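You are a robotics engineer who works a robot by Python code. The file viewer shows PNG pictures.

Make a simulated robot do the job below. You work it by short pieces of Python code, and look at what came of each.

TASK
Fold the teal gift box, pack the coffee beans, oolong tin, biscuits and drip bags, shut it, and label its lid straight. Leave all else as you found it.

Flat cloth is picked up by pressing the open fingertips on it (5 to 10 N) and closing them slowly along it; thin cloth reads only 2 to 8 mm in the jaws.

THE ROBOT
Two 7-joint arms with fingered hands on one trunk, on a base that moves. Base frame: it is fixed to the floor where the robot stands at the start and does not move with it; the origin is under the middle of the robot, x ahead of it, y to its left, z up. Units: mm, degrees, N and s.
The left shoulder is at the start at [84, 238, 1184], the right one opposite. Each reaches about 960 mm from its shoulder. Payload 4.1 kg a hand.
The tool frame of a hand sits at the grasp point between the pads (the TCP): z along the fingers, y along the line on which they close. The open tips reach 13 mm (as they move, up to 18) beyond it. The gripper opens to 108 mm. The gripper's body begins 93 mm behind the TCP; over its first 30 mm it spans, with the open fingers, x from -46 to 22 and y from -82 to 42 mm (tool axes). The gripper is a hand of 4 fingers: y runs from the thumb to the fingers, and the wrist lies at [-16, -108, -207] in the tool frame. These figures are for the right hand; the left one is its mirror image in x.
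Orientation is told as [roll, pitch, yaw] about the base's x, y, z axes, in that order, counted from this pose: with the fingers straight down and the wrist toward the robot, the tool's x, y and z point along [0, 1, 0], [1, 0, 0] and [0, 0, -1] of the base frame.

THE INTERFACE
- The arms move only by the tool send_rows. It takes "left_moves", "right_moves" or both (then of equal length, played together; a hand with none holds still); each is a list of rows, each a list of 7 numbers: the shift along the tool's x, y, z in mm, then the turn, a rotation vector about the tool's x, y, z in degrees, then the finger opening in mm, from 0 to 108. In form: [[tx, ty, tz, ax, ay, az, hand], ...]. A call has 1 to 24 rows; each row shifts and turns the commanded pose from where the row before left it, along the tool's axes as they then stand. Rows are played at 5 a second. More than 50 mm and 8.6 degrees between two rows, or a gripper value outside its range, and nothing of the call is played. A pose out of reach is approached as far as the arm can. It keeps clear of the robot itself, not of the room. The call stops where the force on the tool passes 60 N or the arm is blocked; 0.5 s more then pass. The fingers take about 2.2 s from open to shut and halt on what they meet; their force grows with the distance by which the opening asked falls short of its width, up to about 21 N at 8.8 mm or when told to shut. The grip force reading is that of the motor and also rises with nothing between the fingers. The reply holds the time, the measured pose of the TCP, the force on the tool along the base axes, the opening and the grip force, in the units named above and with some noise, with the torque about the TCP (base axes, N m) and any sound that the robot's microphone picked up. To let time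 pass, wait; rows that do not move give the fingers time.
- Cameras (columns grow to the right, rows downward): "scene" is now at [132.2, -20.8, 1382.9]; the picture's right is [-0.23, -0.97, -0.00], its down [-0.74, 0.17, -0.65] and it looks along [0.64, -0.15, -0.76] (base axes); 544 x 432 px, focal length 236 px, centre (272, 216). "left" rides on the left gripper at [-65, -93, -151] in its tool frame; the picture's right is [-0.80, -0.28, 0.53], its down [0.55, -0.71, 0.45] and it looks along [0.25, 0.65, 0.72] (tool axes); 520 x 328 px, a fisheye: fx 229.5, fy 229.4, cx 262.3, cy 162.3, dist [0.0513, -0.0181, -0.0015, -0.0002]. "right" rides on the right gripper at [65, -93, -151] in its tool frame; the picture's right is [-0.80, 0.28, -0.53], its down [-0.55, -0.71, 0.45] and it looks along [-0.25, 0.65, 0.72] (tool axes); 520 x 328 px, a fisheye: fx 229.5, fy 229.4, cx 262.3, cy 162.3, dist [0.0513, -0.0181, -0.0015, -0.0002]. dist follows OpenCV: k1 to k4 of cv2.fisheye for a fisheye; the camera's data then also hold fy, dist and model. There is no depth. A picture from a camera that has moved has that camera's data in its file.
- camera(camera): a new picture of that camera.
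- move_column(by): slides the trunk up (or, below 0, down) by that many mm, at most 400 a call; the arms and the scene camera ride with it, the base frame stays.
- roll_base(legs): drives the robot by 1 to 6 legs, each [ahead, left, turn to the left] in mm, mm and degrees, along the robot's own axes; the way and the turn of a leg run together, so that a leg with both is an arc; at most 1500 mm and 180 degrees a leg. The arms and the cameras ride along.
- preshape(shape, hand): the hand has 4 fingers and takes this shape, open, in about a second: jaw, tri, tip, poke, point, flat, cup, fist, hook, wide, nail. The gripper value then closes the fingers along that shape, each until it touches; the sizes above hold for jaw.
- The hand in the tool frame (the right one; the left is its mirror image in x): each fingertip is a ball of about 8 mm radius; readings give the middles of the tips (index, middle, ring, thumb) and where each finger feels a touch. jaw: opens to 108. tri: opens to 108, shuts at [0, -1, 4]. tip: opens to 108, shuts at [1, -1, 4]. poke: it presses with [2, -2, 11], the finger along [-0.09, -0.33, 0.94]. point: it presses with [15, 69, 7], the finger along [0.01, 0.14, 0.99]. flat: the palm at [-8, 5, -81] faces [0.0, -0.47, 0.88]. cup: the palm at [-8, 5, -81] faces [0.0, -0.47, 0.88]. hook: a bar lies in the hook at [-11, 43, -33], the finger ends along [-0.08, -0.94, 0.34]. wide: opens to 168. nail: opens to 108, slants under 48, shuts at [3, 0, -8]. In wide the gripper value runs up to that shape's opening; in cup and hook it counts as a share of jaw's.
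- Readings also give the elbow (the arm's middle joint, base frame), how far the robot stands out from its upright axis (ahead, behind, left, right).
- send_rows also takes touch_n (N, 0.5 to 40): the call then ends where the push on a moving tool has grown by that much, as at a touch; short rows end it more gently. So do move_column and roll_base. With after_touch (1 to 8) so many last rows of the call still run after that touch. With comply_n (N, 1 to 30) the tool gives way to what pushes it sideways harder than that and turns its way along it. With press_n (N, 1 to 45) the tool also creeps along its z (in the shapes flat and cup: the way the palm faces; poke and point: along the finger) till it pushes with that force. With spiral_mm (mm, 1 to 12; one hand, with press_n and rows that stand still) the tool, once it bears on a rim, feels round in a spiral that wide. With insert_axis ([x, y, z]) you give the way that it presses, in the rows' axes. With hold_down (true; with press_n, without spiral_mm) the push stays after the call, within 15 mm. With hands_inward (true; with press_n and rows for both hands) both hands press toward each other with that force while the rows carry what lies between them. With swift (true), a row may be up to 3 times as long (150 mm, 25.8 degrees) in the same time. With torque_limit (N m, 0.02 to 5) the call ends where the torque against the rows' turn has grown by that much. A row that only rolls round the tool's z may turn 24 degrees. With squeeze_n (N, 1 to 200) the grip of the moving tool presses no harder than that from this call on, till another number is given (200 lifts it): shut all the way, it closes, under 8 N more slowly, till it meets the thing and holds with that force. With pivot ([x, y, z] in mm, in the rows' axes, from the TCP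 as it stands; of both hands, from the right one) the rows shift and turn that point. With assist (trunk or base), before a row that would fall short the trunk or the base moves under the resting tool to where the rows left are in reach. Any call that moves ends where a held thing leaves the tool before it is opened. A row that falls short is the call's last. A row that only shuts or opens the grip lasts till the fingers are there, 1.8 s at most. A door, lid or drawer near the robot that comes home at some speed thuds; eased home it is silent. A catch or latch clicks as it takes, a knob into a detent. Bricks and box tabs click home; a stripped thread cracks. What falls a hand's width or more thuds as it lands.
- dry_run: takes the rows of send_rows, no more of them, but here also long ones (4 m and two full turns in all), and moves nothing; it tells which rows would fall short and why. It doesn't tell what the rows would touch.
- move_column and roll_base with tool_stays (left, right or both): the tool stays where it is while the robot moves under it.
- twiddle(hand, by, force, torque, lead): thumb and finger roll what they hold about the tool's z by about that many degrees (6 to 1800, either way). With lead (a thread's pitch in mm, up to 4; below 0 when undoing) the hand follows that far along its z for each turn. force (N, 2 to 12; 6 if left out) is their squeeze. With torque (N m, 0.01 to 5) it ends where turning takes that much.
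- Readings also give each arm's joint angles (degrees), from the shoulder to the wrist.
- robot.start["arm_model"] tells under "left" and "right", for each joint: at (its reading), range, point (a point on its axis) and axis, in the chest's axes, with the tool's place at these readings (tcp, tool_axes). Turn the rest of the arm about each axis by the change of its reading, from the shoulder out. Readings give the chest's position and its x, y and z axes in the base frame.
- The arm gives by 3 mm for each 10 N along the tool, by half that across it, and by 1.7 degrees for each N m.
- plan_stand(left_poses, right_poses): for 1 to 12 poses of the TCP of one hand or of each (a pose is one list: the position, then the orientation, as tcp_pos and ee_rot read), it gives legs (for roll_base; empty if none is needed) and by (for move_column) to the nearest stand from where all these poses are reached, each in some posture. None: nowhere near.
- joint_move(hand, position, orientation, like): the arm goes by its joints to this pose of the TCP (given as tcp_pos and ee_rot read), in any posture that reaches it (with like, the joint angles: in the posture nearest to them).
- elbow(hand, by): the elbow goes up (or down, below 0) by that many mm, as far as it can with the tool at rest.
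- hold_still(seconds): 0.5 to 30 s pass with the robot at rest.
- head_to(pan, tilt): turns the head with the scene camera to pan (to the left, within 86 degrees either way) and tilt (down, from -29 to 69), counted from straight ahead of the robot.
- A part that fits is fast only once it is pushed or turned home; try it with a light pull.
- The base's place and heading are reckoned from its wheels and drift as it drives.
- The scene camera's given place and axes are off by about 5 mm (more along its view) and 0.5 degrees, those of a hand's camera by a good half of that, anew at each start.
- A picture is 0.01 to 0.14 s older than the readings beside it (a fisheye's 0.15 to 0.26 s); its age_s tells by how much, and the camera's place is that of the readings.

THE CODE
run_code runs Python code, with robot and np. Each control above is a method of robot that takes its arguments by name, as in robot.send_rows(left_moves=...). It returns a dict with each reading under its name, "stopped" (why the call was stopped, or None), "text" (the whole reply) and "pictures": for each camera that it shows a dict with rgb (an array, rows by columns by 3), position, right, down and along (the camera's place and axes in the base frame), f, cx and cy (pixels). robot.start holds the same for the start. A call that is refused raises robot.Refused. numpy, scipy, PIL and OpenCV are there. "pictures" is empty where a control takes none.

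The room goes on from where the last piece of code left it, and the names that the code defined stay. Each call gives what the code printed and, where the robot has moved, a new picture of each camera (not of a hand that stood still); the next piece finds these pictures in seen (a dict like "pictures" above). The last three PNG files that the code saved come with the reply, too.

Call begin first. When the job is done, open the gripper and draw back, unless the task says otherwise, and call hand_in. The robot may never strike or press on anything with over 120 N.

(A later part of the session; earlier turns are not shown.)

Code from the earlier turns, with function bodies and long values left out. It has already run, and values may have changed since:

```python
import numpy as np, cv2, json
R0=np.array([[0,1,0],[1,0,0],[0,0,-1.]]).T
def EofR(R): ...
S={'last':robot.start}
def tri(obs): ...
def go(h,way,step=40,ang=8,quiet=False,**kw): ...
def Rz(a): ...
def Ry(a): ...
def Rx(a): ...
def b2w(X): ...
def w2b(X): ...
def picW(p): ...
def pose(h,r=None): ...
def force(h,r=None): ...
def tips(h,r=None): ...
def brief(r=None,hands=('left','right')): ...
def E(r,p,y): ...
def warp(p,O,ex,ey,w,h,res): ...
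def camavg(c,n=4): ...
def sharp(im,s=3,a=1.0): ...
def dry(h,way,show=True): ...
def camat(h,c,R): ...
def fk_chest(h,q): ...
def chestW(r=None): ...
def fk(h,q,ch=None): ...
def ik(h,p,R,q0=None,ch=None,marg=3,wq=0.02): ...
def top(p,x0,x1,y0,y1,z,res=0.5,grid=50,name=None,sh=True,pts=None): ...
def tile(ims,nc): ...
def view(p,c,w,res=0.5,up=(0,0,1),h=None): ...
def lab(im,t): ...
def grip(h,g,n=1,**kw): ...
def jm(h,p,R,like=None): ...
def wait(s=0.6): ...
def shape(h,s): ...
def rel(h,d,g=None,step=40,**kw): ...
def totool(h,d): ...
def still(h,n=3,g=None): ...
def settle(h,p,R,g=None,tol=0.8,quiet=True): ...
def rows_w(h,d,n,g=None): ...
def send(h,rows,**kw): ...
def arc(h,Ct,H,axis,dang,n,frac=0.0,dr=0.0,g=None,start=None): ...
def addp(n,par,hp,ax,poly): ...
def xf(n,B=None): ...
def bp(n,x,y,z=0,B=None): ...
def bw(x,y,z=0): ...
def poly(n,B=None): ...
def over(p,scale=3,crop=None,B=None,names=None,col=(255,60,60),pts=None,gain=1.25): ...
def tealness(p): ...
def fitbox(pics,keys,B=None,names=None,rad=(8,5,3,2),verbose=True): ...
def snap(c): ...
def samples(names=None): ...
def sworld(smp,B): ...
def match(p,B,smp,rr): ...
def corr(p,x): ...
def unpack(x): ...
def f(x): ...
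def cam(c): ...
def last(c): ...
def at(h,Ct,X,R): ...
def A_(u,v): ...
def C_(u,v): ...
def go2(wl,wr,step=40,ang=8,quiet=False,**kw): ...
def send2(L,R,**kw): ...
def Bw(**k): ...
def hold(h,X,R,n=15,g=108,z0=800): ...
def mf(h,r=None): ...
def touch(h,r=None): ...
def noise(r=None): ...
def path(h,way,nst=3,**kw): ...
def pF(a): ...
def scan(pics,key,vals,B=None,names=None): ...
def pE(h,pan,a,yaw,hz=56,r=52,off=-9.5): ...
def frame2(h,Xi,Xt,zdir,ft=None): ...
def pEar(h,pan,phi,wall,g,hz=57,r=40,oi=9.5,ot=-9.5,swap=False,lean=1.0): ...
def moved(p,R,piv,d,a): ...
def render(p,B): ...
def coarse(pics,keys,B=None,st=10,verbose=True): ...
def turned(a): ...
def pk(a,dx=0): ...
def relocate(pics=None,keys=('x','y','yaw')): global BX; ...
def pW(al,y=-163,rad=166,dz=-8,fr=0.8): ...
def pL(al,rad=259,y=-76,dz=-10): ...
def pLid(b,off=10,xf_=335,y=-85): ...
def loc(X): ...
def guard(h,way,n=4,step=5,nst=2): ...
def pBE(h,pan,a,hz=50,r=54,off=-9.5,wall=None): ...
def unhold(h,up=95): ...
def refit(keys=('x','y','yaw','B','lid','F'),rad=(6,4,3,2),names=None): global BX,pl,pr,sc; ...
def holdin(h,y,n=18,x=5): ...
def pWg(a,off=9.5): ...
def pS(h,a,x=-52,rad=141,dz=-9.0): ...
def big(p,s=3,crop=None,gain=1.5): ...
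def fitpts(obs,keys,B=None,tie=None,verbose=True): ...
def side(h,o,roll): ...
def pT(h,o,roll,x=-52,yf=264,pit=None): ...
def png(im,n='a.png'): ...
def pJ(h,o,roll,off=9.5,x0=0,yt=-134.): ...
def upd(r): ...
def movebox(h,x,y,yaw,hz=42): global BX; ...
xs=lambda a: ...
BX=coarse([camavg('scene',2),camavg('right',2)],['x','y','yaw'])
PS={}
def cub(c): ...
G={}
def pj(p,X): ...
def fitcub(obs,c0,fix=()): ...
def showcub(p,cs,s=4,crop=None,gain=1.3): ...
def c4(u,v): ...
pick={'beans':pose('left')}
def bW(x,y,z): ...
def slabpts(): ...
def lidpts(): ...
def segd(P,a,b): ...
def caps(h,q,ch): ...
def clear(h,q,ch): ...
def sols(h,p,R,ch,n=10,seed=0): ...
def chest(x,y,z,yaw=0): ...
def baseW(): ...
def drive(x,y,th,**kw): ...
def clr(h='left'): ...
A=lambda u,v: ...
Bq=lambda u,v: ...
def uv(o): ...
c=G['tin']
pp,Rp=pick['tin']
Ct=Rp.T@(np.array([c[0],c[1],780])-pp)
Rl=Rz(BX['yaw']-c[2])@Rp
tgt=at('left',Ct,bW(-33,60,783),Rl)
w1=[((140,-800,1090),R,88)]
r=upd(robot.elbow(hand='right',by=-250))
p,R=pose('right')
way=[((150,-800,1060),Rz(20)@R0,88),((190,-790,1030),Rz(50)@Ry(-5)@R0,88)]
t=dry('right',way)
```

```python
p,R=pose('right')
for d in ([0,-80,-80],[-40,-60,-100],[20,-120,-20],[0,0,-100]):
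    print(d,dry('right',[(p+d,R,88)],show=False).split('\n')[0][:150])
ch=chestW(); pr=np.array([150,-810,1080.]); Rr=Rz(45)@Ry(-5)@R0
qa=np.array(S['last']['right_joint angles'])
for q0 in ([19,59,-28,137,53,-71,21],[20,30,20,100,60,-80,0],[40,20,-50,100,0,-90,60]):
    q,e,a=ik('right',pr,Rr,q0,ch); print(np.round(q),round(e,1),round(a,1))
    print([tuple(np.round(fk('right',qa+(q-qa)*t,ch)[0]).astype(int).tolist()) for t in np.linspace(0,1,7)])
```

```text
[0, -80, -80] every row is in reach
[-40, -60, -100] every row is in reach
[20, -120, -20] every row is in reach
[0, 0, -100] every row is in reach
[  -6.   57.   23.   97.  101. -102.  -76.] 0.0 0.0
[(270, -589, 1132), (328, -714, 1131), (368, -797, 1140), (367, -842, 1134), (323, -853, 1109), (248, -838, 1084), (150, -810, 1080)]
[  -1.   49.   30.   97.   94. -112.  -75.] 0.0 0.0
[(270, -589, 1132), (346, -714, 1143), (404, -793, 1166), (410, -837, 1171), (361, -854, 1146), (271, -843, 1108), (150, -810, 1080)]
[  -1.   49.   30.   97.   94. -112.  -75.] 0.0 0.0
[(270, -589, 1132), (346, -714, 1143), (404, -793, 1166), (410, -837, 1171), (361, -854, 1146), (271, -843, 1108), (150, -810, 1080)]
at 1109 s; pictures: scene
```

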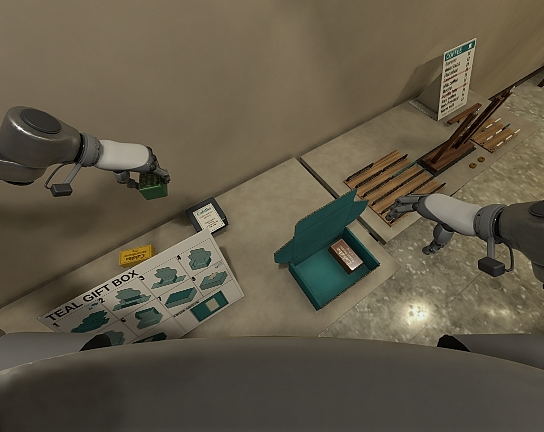

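```python
p,R=pose('right')
go('right',[(p+[-40,-60,-100],R,88)],step=25); print(S['last']['right_joint angles'])
way=[((220,-740,980),Rz(20)@R0,88),((230,-780,960),Rz(50)@Ry(-5)@R0,88)]
t=dry('right',way)
if 'every row' in t:
    go('right',way,step=25,ang=6); print(S['last']['right_joint angles'])
    way=[((640,-400,1150),Rl,0),((330,-450,1150),Rl,0),(tgt+[0,0,100],Rl,0)]
    for w in way:
        r=go('left',[w],step=25,quiet=True); clr()
        if r['stopped']: break
    settle('left',tgt+[0,0,100],Rl,0); brief(hands=('left',))
    pics=[camavg('right',2),camavg('left',2),camavg('scene',2)]
    png(over(pics[0],2),'a.png'); png(over(pics[1],2),'b.png')
```

```text
t 1111.4 stopped None
  right [ 230.9 -652.5 1030.9] [ 0.8 -3.7 -3.8] F [-0.2  0.8  1.4] w 90.3 gf 0.1 jaw elb [ -91. -707. 1496.]
   > left_touch: [[0.6, 25.9, 3.9], -, -, [3.0, -30.4, 2.4]]
[52.2, 100.0, -110.9, 119.4, -77.6, -10.3, 151.4]
every row is in reach
right fingertips at the last pose, as now bent (base frame): [[484.0, -605.0, 958.0], [501.0, -611.0, 959.0], [519.0, -617.0, 962.0], [463.0, -706.0, 951.0]]
t 1115.3 stopped None
  right [ 227.7 -780.6  958.5] [-0.1 -5.2 50.1] F [ 0.5 -0.7  0.7] w 90.3 gf 0.1 jaw elb [ -78. -694. 1298.]
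   > left_touch: [[1.1, 25.7, 3.6], -, -, [3.5, -29.9, 3.0]]
[11.1, 72.4, -40.0, 70.1, -51.4, 67.7, 65.7]
   clear card/lid/wall [211. 207. 109.] q [106.2, 49.9, -131.1, 126.2, 12.2, -32.9, 92.6] elbow [ 714.  -50. 1577.]
   clear card/lid/wall [359. 182. 255.] q [113.0, 8.7, -111.1, 136.7, 33.3, -70.4, 115.8] elbow [ 568. -293. 1556.]
   clear card/lid/wall [136.  96. 251.] q [71.1, -0.7, -123.9, 107.5, 8.9, -74.4, 100.9] elbow [ 572. -258. 1274.]
t 1126.6 stopped None
  left [ 312.9 -458.   914.7] [ 11.7  -0.4 -88.3] F [-0.6  0.  -0.3] w 50.7 gf 7.7 tip elb [ 577. -242. 1257.]
   > left_touch: [[0.6, 24.7, 3.6], -, -, [2.6, -30.5, 2.9]]
at 1127 s; pictures: scene, right, left, a.png, b.png
```

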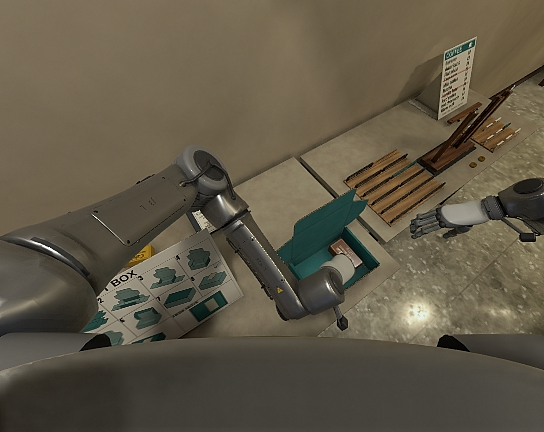

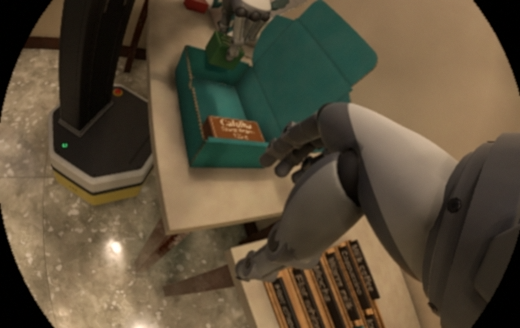

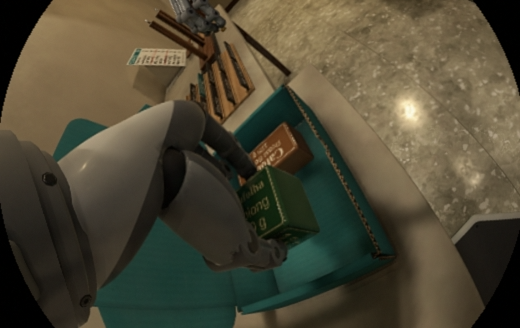

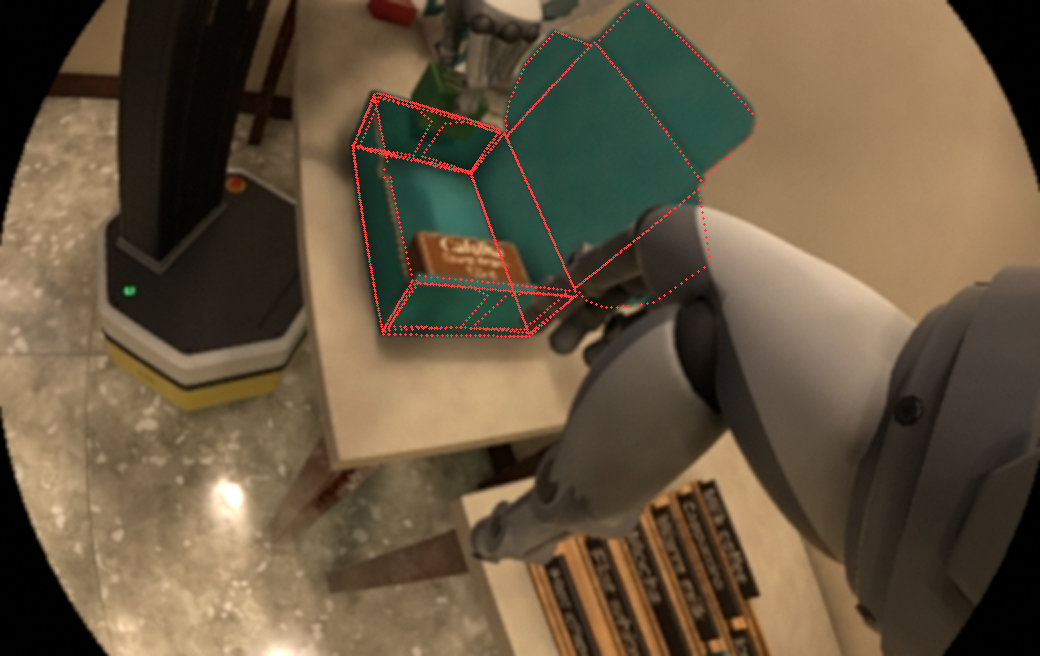

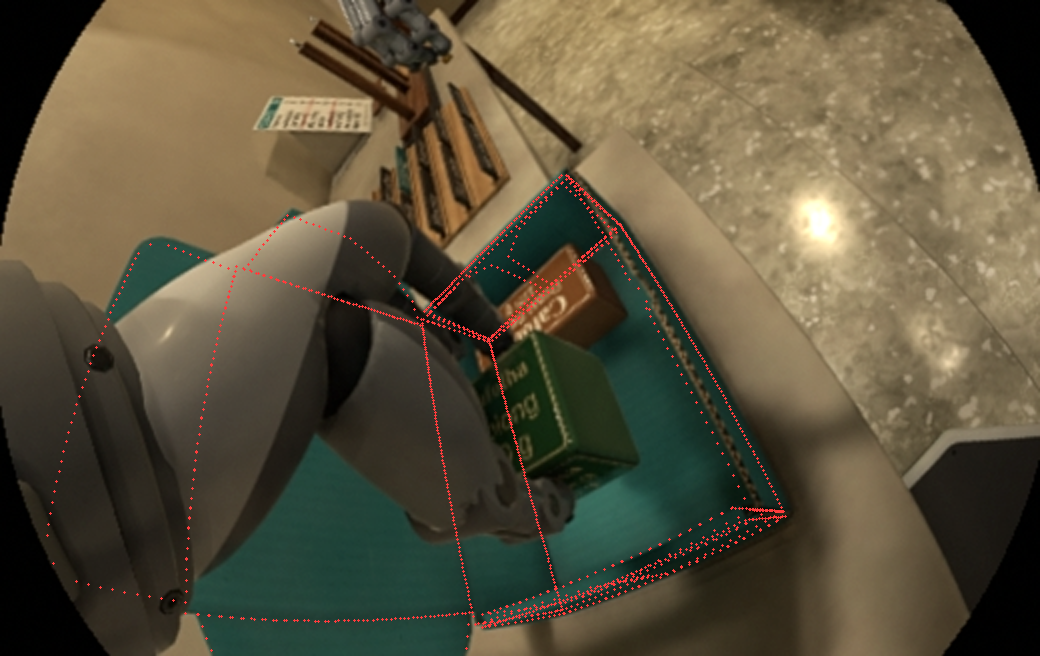

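```python
tgt=at('left',Ct,bW(-35,60,783),Rl)
r=guard('left',[(tgt+[0,0,50],Rl,0)],n=2.5,step=6); c_=clr()
if not r['stopped'] and c_>40:
    r=guard('left',[(tgt+[0,0,8],Rl,0)],n=2.5,step=5); print(r['stopped'],pose('left')[0],mf('left')); c_=clr()
    if not r['stopped']:
        r=guard('left',[(tgt+[0,0,-4],Rl,0)],n=1.5,step=1.5); print(pose('left')[0],mf('left'))
        r=grip('left',60,3); print(touch('left'))
        r=guard('left',[(tgt+[0,0,70],Rl,60)],n=3,step=8); print(r['stopped'])
        G['tin']=np.array([*bw(-35,60)[:2],BX['yaw'],54,54,44,783])
        a=camavg('left',2); png(showcub(a,[G['tin'],G['beans']],4,(180,60,480,328)),'a.png')
```

```text
clear card/lid/wall [ 80.  75. 261.] q [57.4, 1.5, -121.0, 98.6, 1.7, -71.4, 90.9] elbow [ 562. -206. 1201.]
None [ 312.09 -458.88  823.2 ] [ 0.1  0.  -0.9]
   clear card/lid/wall [ 65.  58. 281.] q [50.8, 1.0, -120.8, 90.3, -2.5, -66.8, 88.3] elbow [ 542. -184. 1167.]
STOP stopped in row 6 (left hand): the force on the tool changed by as much as was asked; the commanded pose now lies on the row's line, as far along as the tool got
[ 311.95 -458.09  818.6 ] [ 0.1  0.4 -0.9]
None
None
at 1138 s; pictures: scene, left, a.png
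```

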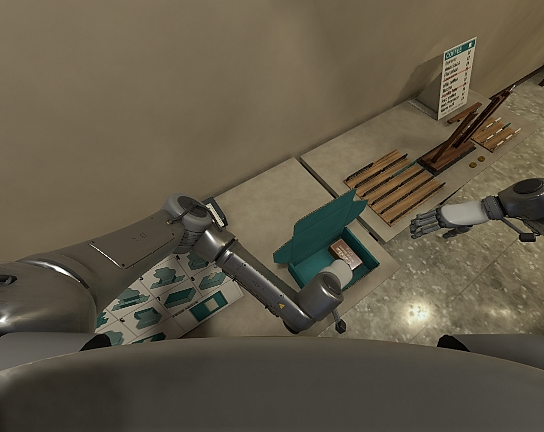

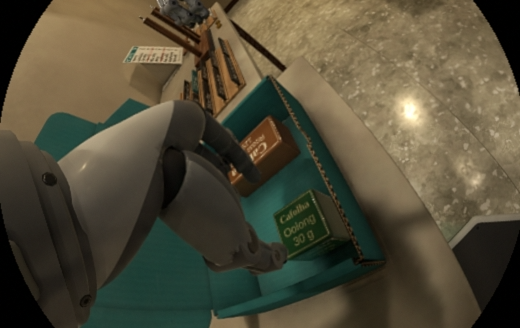

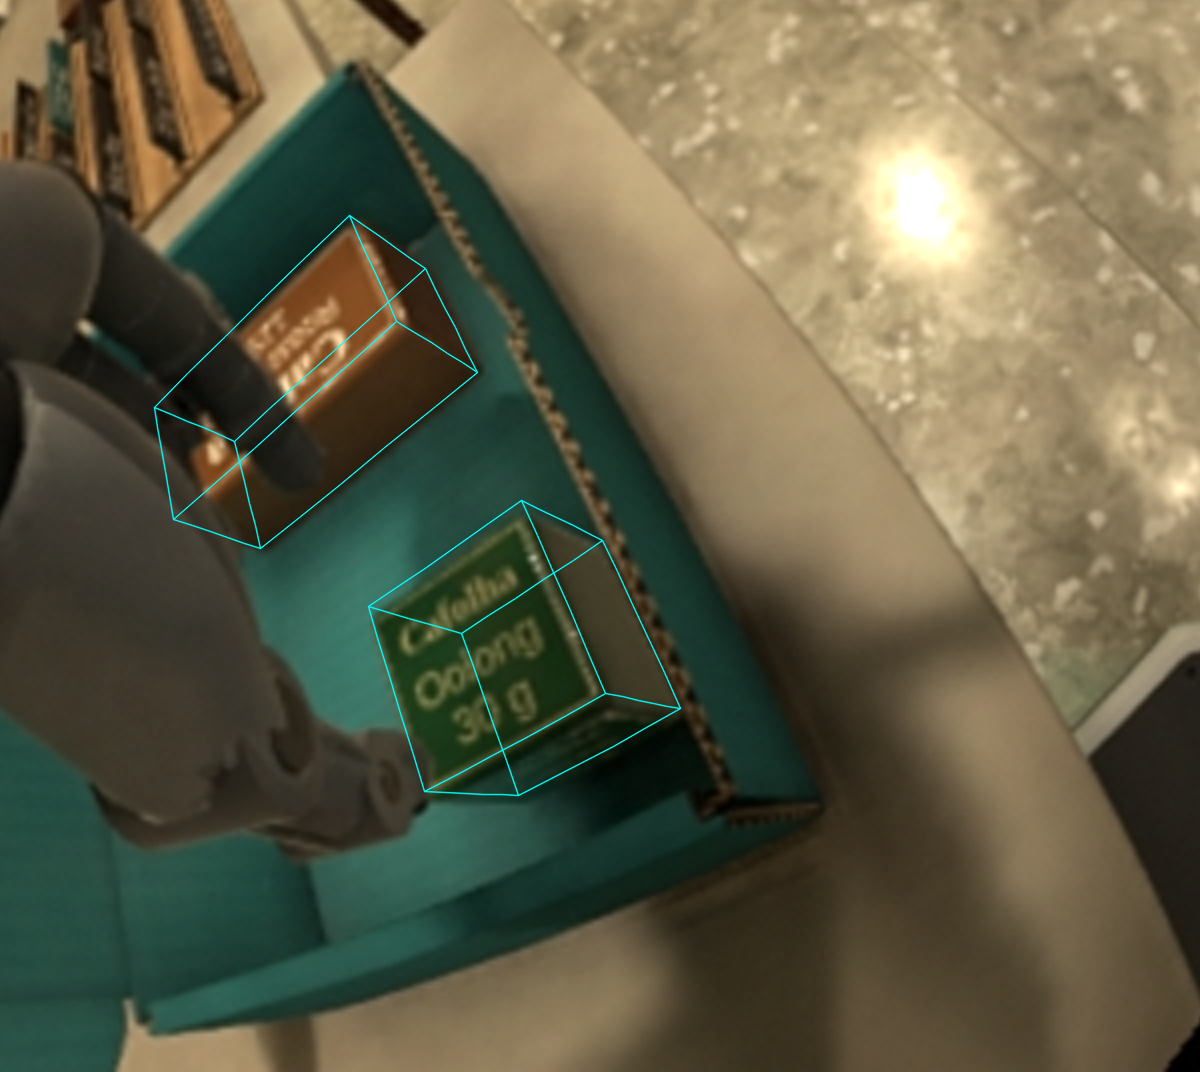

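```python
Rj=E(0,0,-90+BX['yaw'])
go('left',[(bW(-42,80,900),Rj,60)],quiet=True); shape('left','jaw')
settle('left',bW(-43,81,885),Rj,108); clr()
r=guard('left',[(bW(-43,81,822),Rj,108)],n=2.5,step=6); clr(); print([np.round(loc(t),1) for t in tips('left')])
if not r['stopped']:
    y=loc(tips('left')[1])[1]; d=(43-8)-y; print(d)
    r=path('left',[(bW(-43,81+d,822),Rj,108)],step=3); print([np.round(loc(t),1) for t in tips('left')])
    r=path('left',[(bW(-43,83,822),Rj,108)],step=6)
r=guard('left',[(bW(-43,83,900),Rj,108)],n=3,step=8)
G['tin']=np.array([*bw(-35,70)[:2],BX['yaw'],54,54,44,783])
a=camavg('left',2); png(showcub(a,[G['tin'],G['beans']],4,(180,60,480,328)),'a.png')
```

```text
clear card/lid/wall [ 50.  81. 231.] q [50.5, 11.4, -112.5, 105.6, -0.6, -61.3, 82.1] elbow [ 592. -138. 1178.]
   !! heard: click, click
   >> heard: click, click
STOP stopped in row 13 (left hand): the force on the tool changed by as much as was asked; the commanded pose now lies on the row's line, as far along as the tool got
   clear card/lid/wall [ 36.  57. 254.] q [45.9, 9.6, -114.9, 94.4, -5.3, -53.3, 83.5] elbow [ 569. -127. 1153.]
[array([-52.2,  21.6,  37.7]), array([-33. ,  21. ,  37.9]), array([-15.4,  21.4,  42.9]), array([-35.9, 143.5,  40.1])]
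at 1151 s; pictures: scene, left, a.png
```

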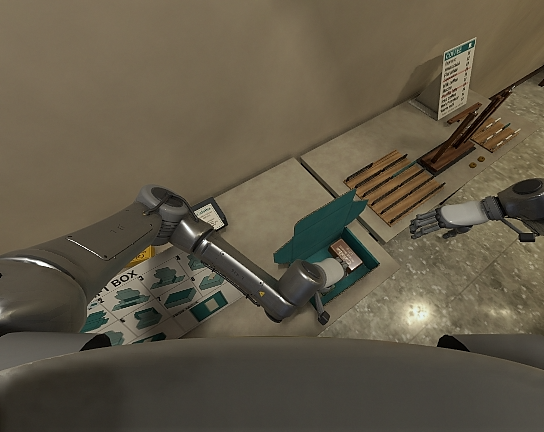

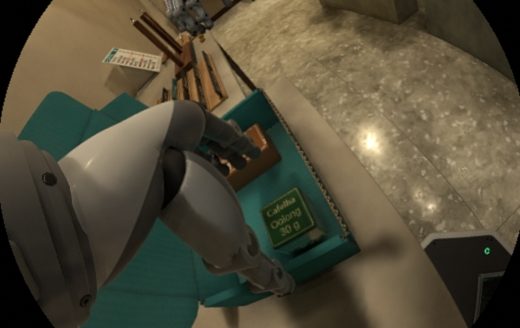

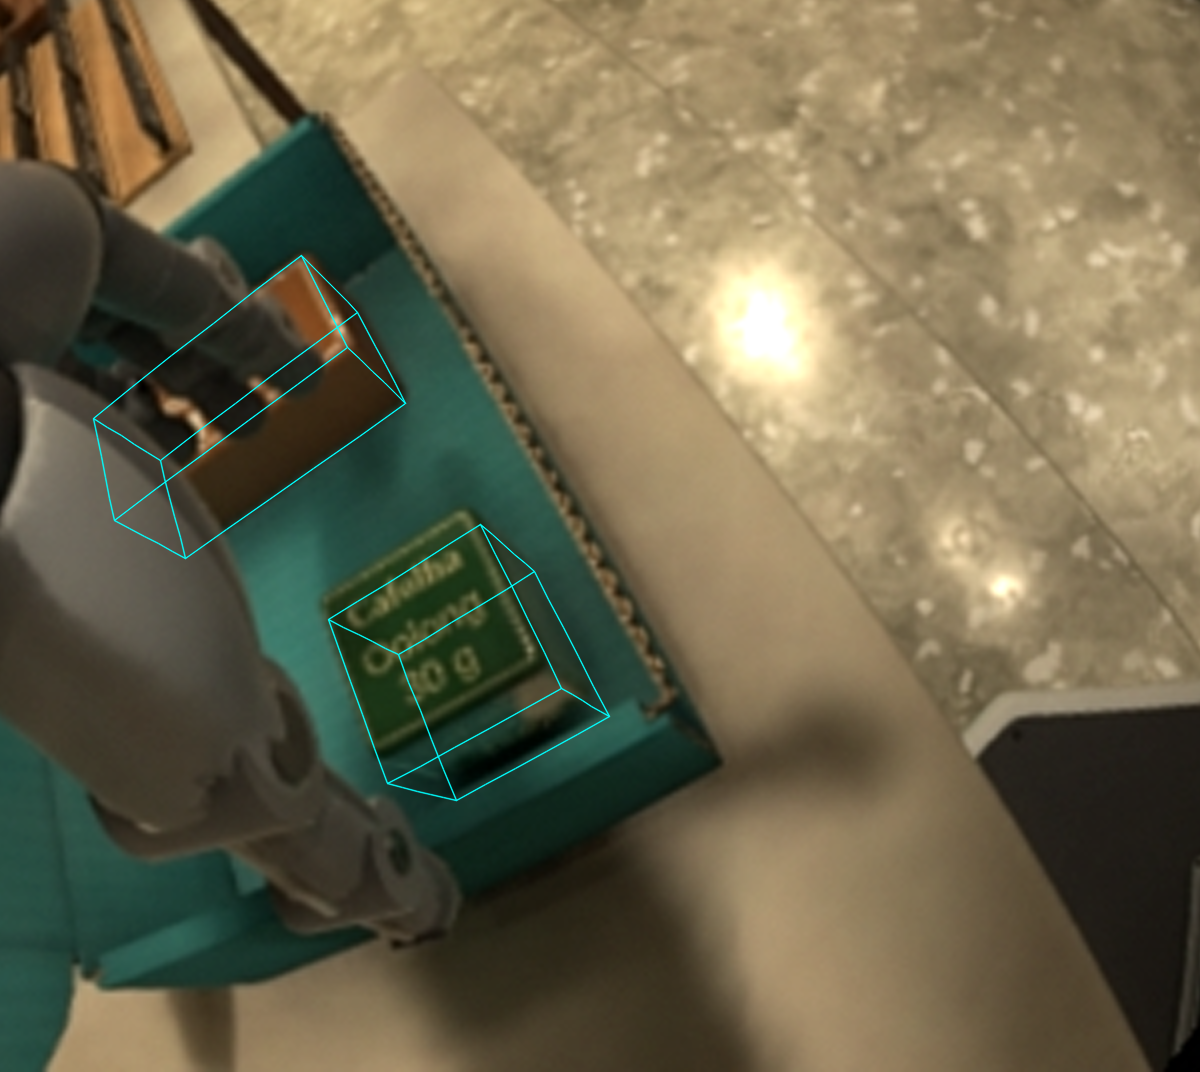

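```python
Rj=Rz(-90+BX['yaw'])@Rx(8)@R0
go('left',[(bW(-38,0,900),Rj,20)],quiet=True,step=20); wait(1.0)
p,R=pose('left'); T=(tips('left')-p)@R; print(T)
p0=at('left',T[3],bW(-35,12,818),Rj)
settle('left',p0+[0,0,50],Rj,20); clr()
r=guard('left',[(p0,Rj,20)],n=2.5,step=6); clr(); print([np.round(loc(t),1) for t in tips('left')])
if not r['stopped']:
    r=path('left',[(at('left',T[3],bW(-35,32,818),Rj),Rj,20)],step=3); print([np.round(loc(t),1) for t in tips('left')],touch('left'))
    r=path('left',[(p0,Rj,20)],step=6)
r=guard('left',[(p0+[0,0,90],Rj,20)],n=3,step=8)
a=camavg('left',2); png(showcub(a,[G['tin'],G['beans']],4,(180,60,480,328)),'a.png'); png(over(camavg('right',2),5,(150,20,330,190)),'b.png')
```

```text
[[ -9.4  17.8   3.5]
 [  9.8  18.6   4.6]
 [ 27.3  18.1  -0.2]
 [  0.6 -18.1   2.4]]
   clear card/lid/wall [ 81.  56. 279.] q [54.2, -0.3, -111.1, 89.3, 5.8, -60.6, 78.0] elbow [ 544. -205. 1187.]
STOP stopped in row 10 (left hand): the force on the tool changed by as much as was asked; the commanded pose now lies on the row's line, as far along as the tool got
   clear card/lid/wall [ 70.  38. 304.] q [46.8, -1.3, -110.0, 80.6, 0.9, -55.8, 74.2] elbow [ 519. -183. 1153.]
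[array([-43.2, -24.4,  40.3]), array([-23.5, -23.2,  42.3]), array([ -7.4, -24.5,  49.1]), array([-33.6,  11.6,  42.6])]
at 1164 s; pictures: scene, left, a.png, b.png
```

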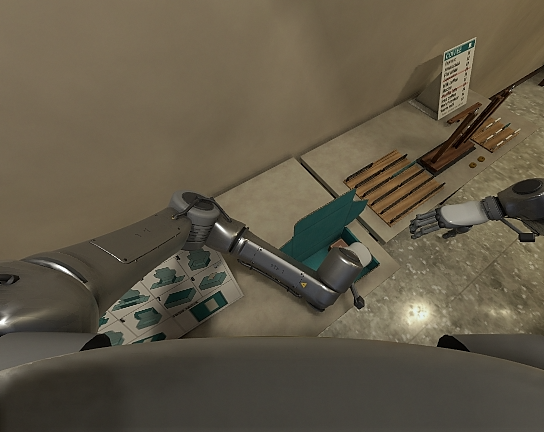

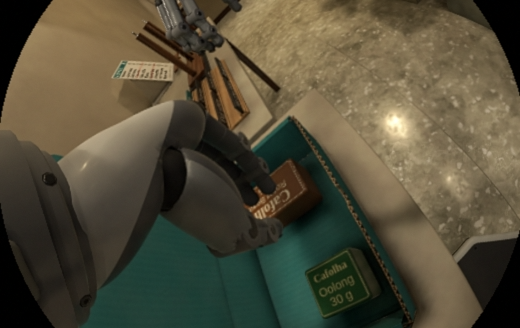

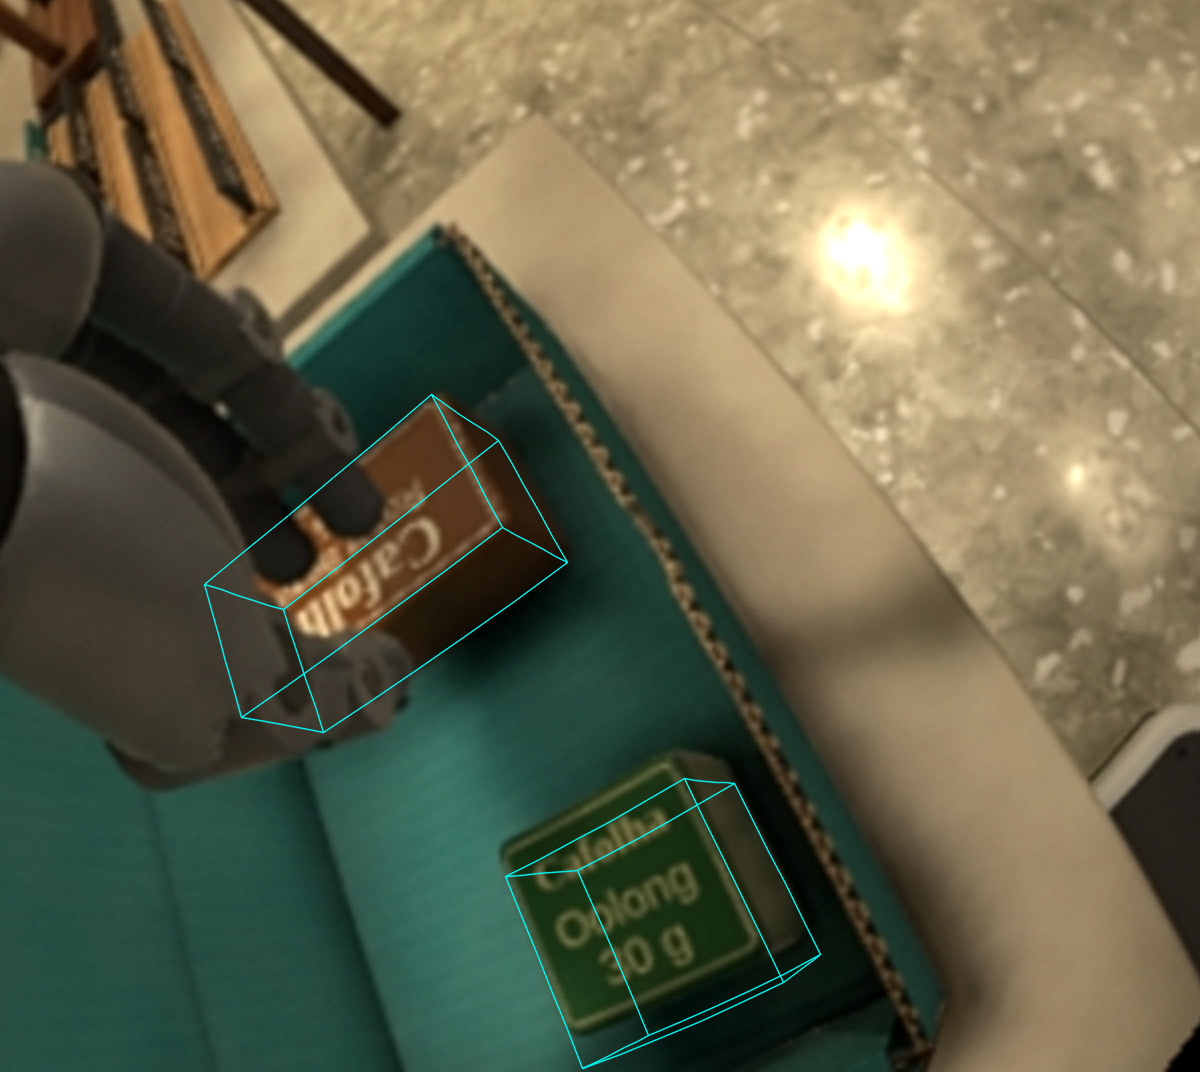

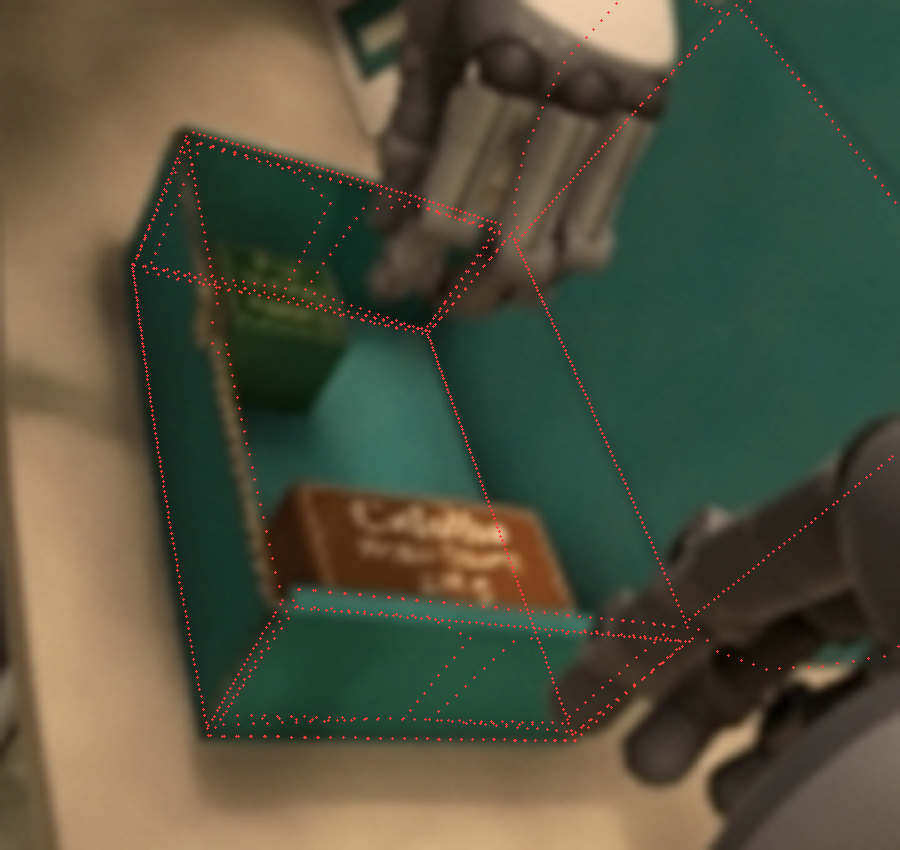

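```python
grip('left',4,2); wait(0.5)
p,R=pose('left'); T=(tips('left')-p)@R; print(T)
p0=at('left',T[3],bW(-35,15,820),Rj)
settle('left',p0+[0,0,45],Rj,4)
r=guard('left',[(p0,Rj,4)],n=2.5,step=5); clr(); print([np.round(loc(t),1) for t in tips('left')],mf('left'),touch('left'))
if not r['stopped']:
    r=path('left',[(at('left',T[3],bW(-35,30,820),Rj),Rj,4)],step=3); print([np.round(loc(t),1) for t in tips('left')],touch('left'))
    r=path('left',[(p0,Rj,4)],step=6)
r=guard('left',[(p0+[0,20,90],Rj,4)],n=3,step=8)
a=camavg('left',2); png(showcub(a,[G['tin'],G['beans']],4,(180,60,480,328)),'a.png')
```

```text
[[ -8.2  10.4   4. ]
 [  9.8   9.3   4. ]
 [ 27.    9.9   0.3]
 [ -1.  -10.9   2.8]]
   clear card/lid/wall [ 67.  40. 302.] q [46.1, -0.2, -110.3, 81.8, 0.2, -56.5, 74.3] elbow [ 521. -176. 1150.]
[array([-41.8,  -4.8,  35.9]), array([-24. ,  -3.6,  38.5]), array([-7.5, -4.2, 44.6]), array([-34.9,  16.5,  38.2])] [-0.2 -0.1  0.2] None
[array([-41.3,   8.6,  34.7]), array([-23.5,   9.8,  37.2]), array([-7. ,  9.3, 43.2]), array([-34.4,  29.9,  36.7])] None
at 1179 s; pictures: scene, left, a.png
```

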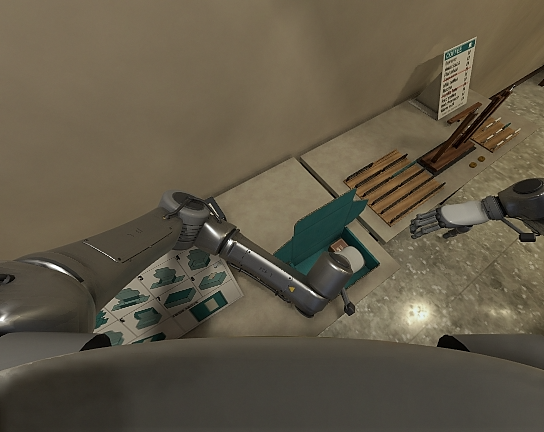

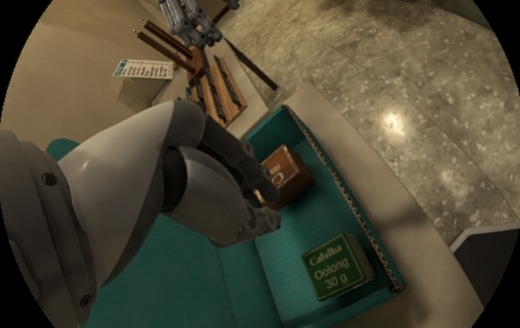

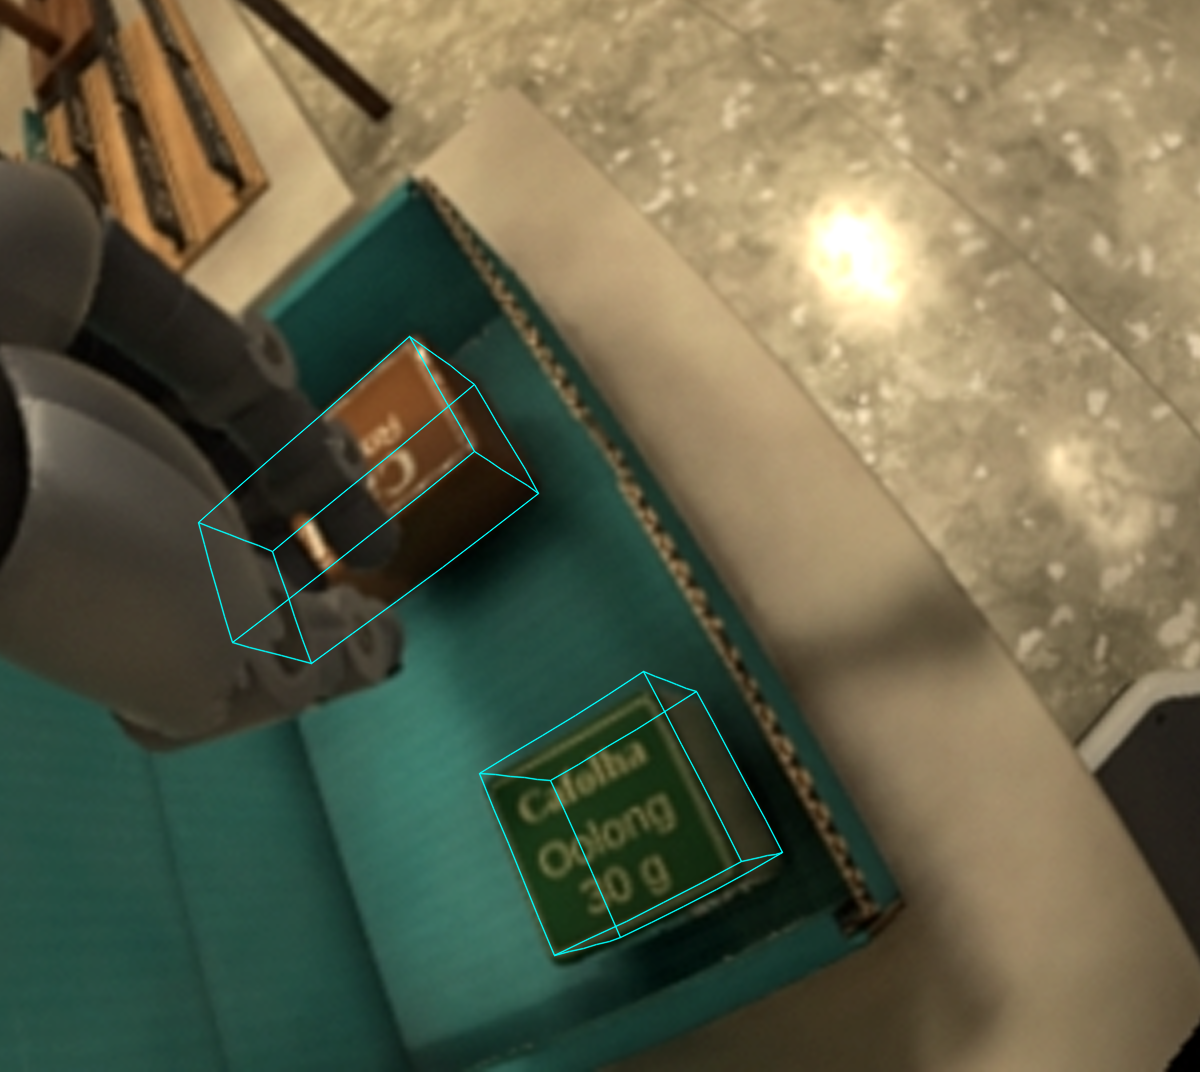

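```python
G['tin']=np.array([*bw(-34,73)[:2],BX['yaw']-4,54,54,44,783])
G['bisc']=np.array([782.4,29.7,70.9,108,53,35])
Rb=Rz(-109)@Rx(15)@R0
way=[((320,-450,1140),Rj,60),((640,-400,1140),Rj,60),((735,-140,1130),Rb,60),((765,30,1080),Rb,60)]
t=dry('left',way+[((780,30,806),Rb,60)])
if 'every row' in t:
    for w in way:
        r=go('left',[w],step=25,quiet=True); clr()
        if r['stopped']: break
    shape('left','wide'); grip('left',128,2); wait(0.5)
    p,R=pose('left'); T=(tips('left')-p)@R; print(T)
    PS['b0']=camavg('left',3)
    r=path('left',[((780,32,930),Rb,128)],step=12,touch_n=6); clr(); wait(0.5)
    PS['b1']=camavg('left',3)
    png(showcub(PS['b0'],[G['bisc']],8),'a.png'); png(showcub(PS['b1'],[G['bisc']],6),'b.png')
```

```text
every row is in reach
left fingertips at the last pose, as now bent (base frame): [[712.0, 285.0, 802.0], [731.0, 285.0, 807.0], [746.0, 285.0, 816.0], [719.0, 306.0, 806.0]]
   clear card/lid/wall [165. 178. 209.] q [66.5, 9.0, -87.7, 134.4, 25.3, -96.9, 71.6] elbow [ 614. -215. 1274.]
   clear card/lid/wall [208. 210.  89.] q [63.5, 54.1, -77.1, 128.0, 42.8, -55.8, 38.8] elbow [ 734.   40. 1371.]
   clear card/lid/wall [183. 381.  97.] q [59.8, 96.2, -88.4, 135.6, 72.0, -20.8, -20.3] elbow [ 643.  267. 1500.]
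   clear card/lid/wall [161. 488.  69.] q [51.0, 107.0, -86.9, 121.0, 138.1, -22.7, -95.1] elbow [ 591.  308. 1532.]
[[ -9.   71.3  -1.7]
 [  9.4  72.1  -0.9]
 [ 27.3  73.   -4.9]
 [  8.6 -71.3  -4. ]]
   clear card/lid/wall [ 93. 476.  48.] q [30.2, 87.9, -74.9, 100.6, 143.9, -21.2, -111.5] elbow [ 637.  281. 1414.]
at 1201 s; pictures: scene, left, a.png, b.png
```

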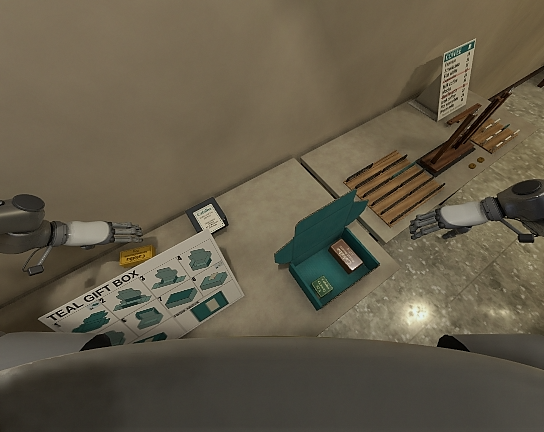

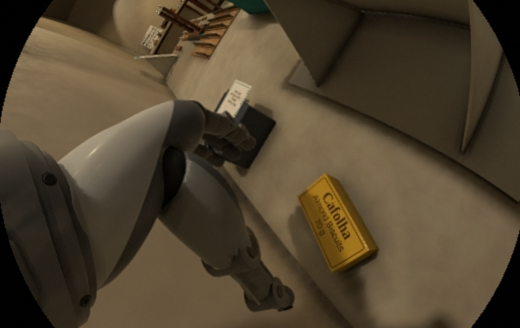

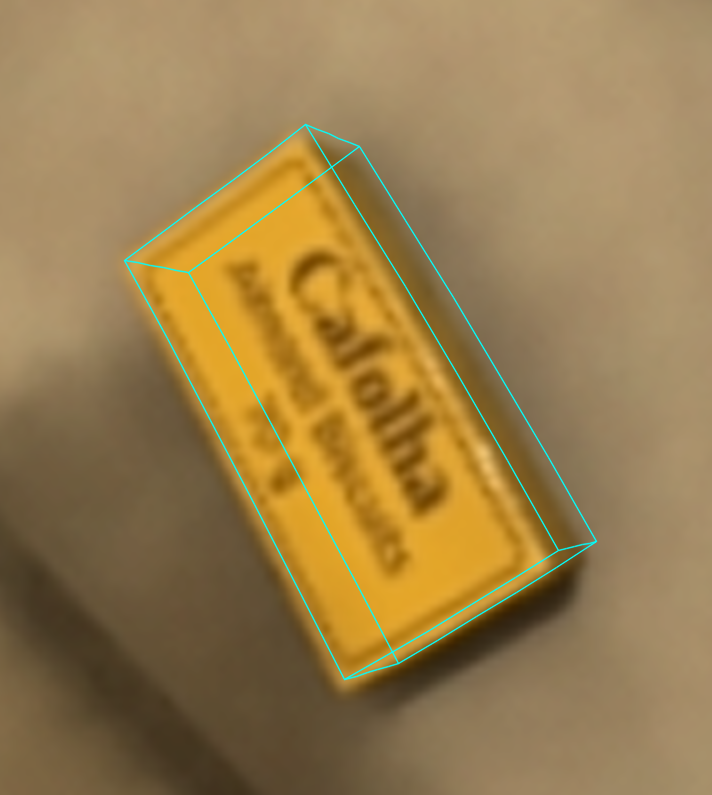

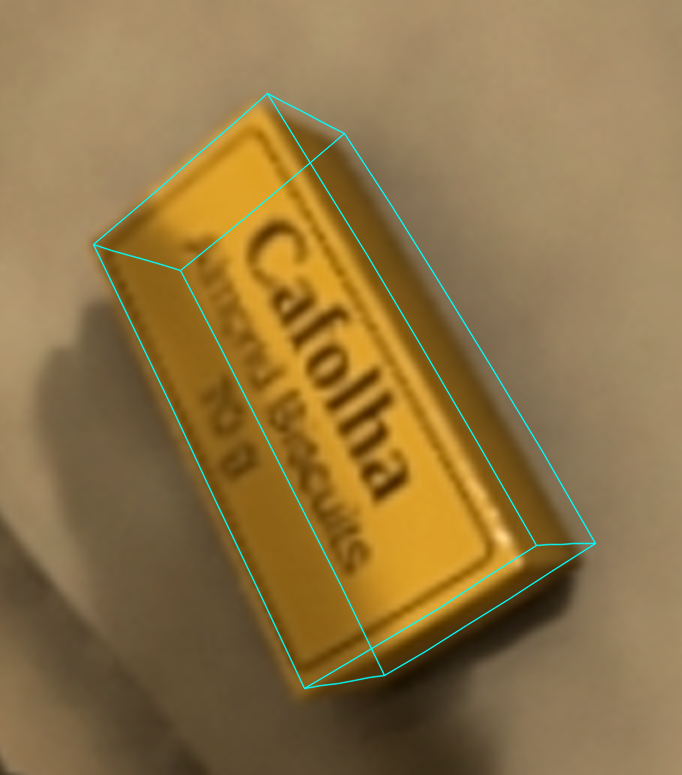

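```python
G['bisc']=np.array([783.5,32,70.9,110,52,35])
pg=at('left',[8.5,0,-2],[783.5,32,799],Rb); print(pg)
settle('left',pg+[0,0,70],Rb,130)
r=guard('left',[(pg,Rb,130)],n=2.5,step=5); clr(); print(r['stopped'],tips('left'))
if not r['stopped']:
    r=grip('left',90,3,squeeze_n=9); brief(hands=('left',)); pick['bisc']=pose('left')
    p,R=pose('left')
    r=path('left',[(p+[0,0,50],R,90)],step=8); print(mf('left'),touch('left'))
```

```text
[776.23  34.5  794.87]
   clear card/lid/wall [ 90. 475.  57.] q [17.2, 69.6, -63.0, 80.9, 138.4, -25.3, -118.9] elbow [ 619.  258. 1284.]
None [[742.69 -32.89 794.34]
 [759.7  -39.96 797.96]
 [773.86 -45.92 806.76]
 [807.44  97.8  799.69]]
t 1209.3 stopped None
  left [775.   31.7 794. ] [  15.    -0.2 -109.5] F [-1.6 -0.6  4.4] w 112.7 gf 8.5 wide elb [ 618.  255. 1283.]
   > left_touch: [[-9.4, 48.7, -24.3], [10.1, 48.4, 4.4], -, [7.8, -60.2, -9.0]]
[ 0.1 -0.1 -0.8] left_touch: [[-8.9, 48.8, -23.0], [9.2, 49.1, 4.1], -, [6.5, -61.0, -7.2]]
at 1212 s; pictures: scene, left
```

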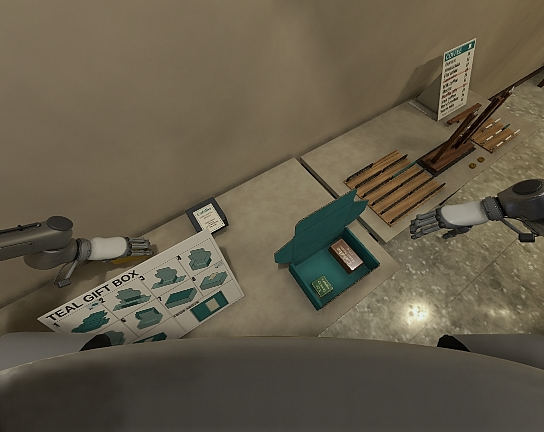

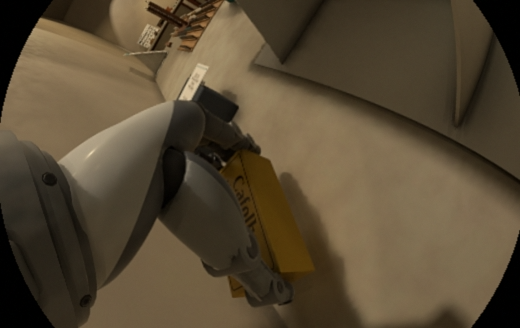

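```python
p,R=pose('left'); a0=camavg('left',1)
go('left',[(p+[0,0,130],R,90),(p+[-30,-120,280],R,90),(p+[-80,-220,290],R,90)],step=20); clr()
drive(-200,-128,-35.2)
print(touch('left'))
drive(-200,-380,0)
brief()
```

```text
t 1217.7 stopped None
  left [ 697.1 -186.  1131.8] [  14.7   -0.1 -109.3] F [-0.1 -0.3 -0.6] w 114.5 gf 8.9 wide elb [ 658.  249. 1462.]
   > left_touch: [[-9.1, 49.0, -22.4], [10.5, 49.8, 4.7], -, [7.1, -58.8, -7.8]]
   clear card/lid/wall [168. 334. 134.] q [51.5, 89.8, -77.6, 139.6, 57.5, -28.5, -3.9] elbow [ 661.  250. 1461.]
None [-202.5 -121.5  -34.3]
left_touch: [[-9.3, 49.4, -22.7], [9.0, 49.2, 5.2], -, [6.7, -60.4, -9.0]]
None [-199.9 -379.8   -2.7]
t 1224.6 stopped None
  left [ 296.8 -134.4 1131.6] [ 14.8   0.  -77. ] F [ 0.   0.7 -0.4] w 114.5 gf 8.9 wide elb [  38.  214. 1461.]
  right [ 220.1 -888.3  960.2] [ 0.1 -5.2 82.3] F [ 0.8 -0.6  0.6] w 90.3 gf 0.0 jaw elb [ -83. -978. 1300.]
   > left_touch: [[-9.1, 48.7, -22.3], [8.7, 50.1, 5.3], -, [6.9, -60.2, -11.7]]
at 1225 s; pictures: scene, right, left
```

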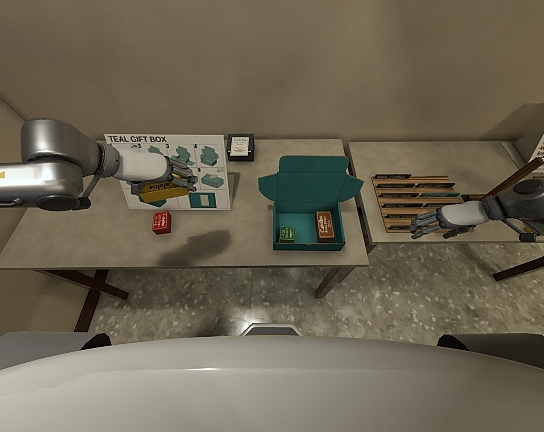

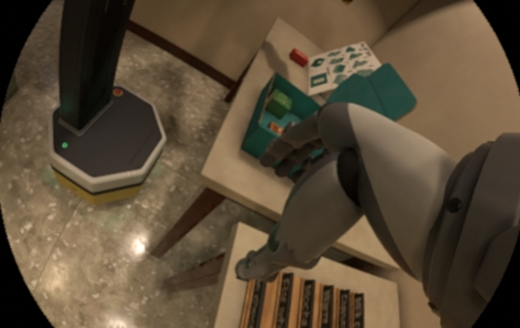

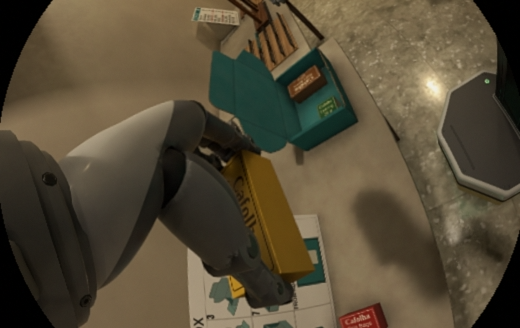

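```python
way=[((220,-760,1090),Rz(50)@Ry(-5)@R0,88)]
t=dry('right',way); go('right',way,step=25,ang=6)
r=upd(robot.move_column(by=-130)); brief(); print(r['right_joint angles'],r['left_joint angles'])
relocate()
pics=[camavg('right',2),camavg('left',2),camavg('scene',3)]
png(over(pics[0],2),'a.png'); png(showcub(pics[2],[G['drip'],G['disp'],G['beans'],G['tin']],6),'c.png')
```

```text
every row is in reach
right fingertips at the last pose, as now bent (base frame): [[468.0, -587.0, 1088.0], [485.0, -593.0, 1089.0], [503.0, -599.0, 1092.0], [447.0, -688.0, 1081.0]]
t 1226.9 stopped None
  right [ 219.4 -760.3 1090.4] [ 0.1 -5.3 50. ] F [-0.3  0.6  0.6] w 90.3 gf 0.1 jaw elb [ -121. -1002.  1430.]
   > left_touch: [[-9.2, 49.1, -22.7], [9.1, 49.2, 4.7], -, [7.2, -60.1, -11.2]]
t 1229.0 stopped None
  left [ 297.8 -133.9 1003.1] [ 14.8   0.  -77. ] F [-0.4 -0.7 -0.8] w 115.1 gf 8.9 wide elb [  38.  213. 1331.]
  right [ 220.  -759.2  960.3] [ 0.2 -5.2 50. ] F [-0.4 -0.6  0.4] w 90.3 gf 0.2 jaw elb [ -121. -1003.  1300.]
   > left_touch: [[-9.3, 49.6, -23.2], [8.1, 48.9, 5.2], -, [7.0, -60.8, -12.1]]
[5.7, 92.2, -39.0, 112.5, -58.5, 25.6, 119.6] [51.4, 89.6, -77.7, 139.5, 57.0, -28.6, -3.7]
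coarse {'x': 339.9, 'y': -532.0, 'yaw': -2.9}
{'x': 340.2, 'y': -531.9, 'yaw': -2.9} n 956 med 0.69
frame {'th': 18.726160621133822, 'o': array([ 0.73, -4.19,  0.  ])}
at 1229 s; pictures: scene, right, left, a.png, c.png
```

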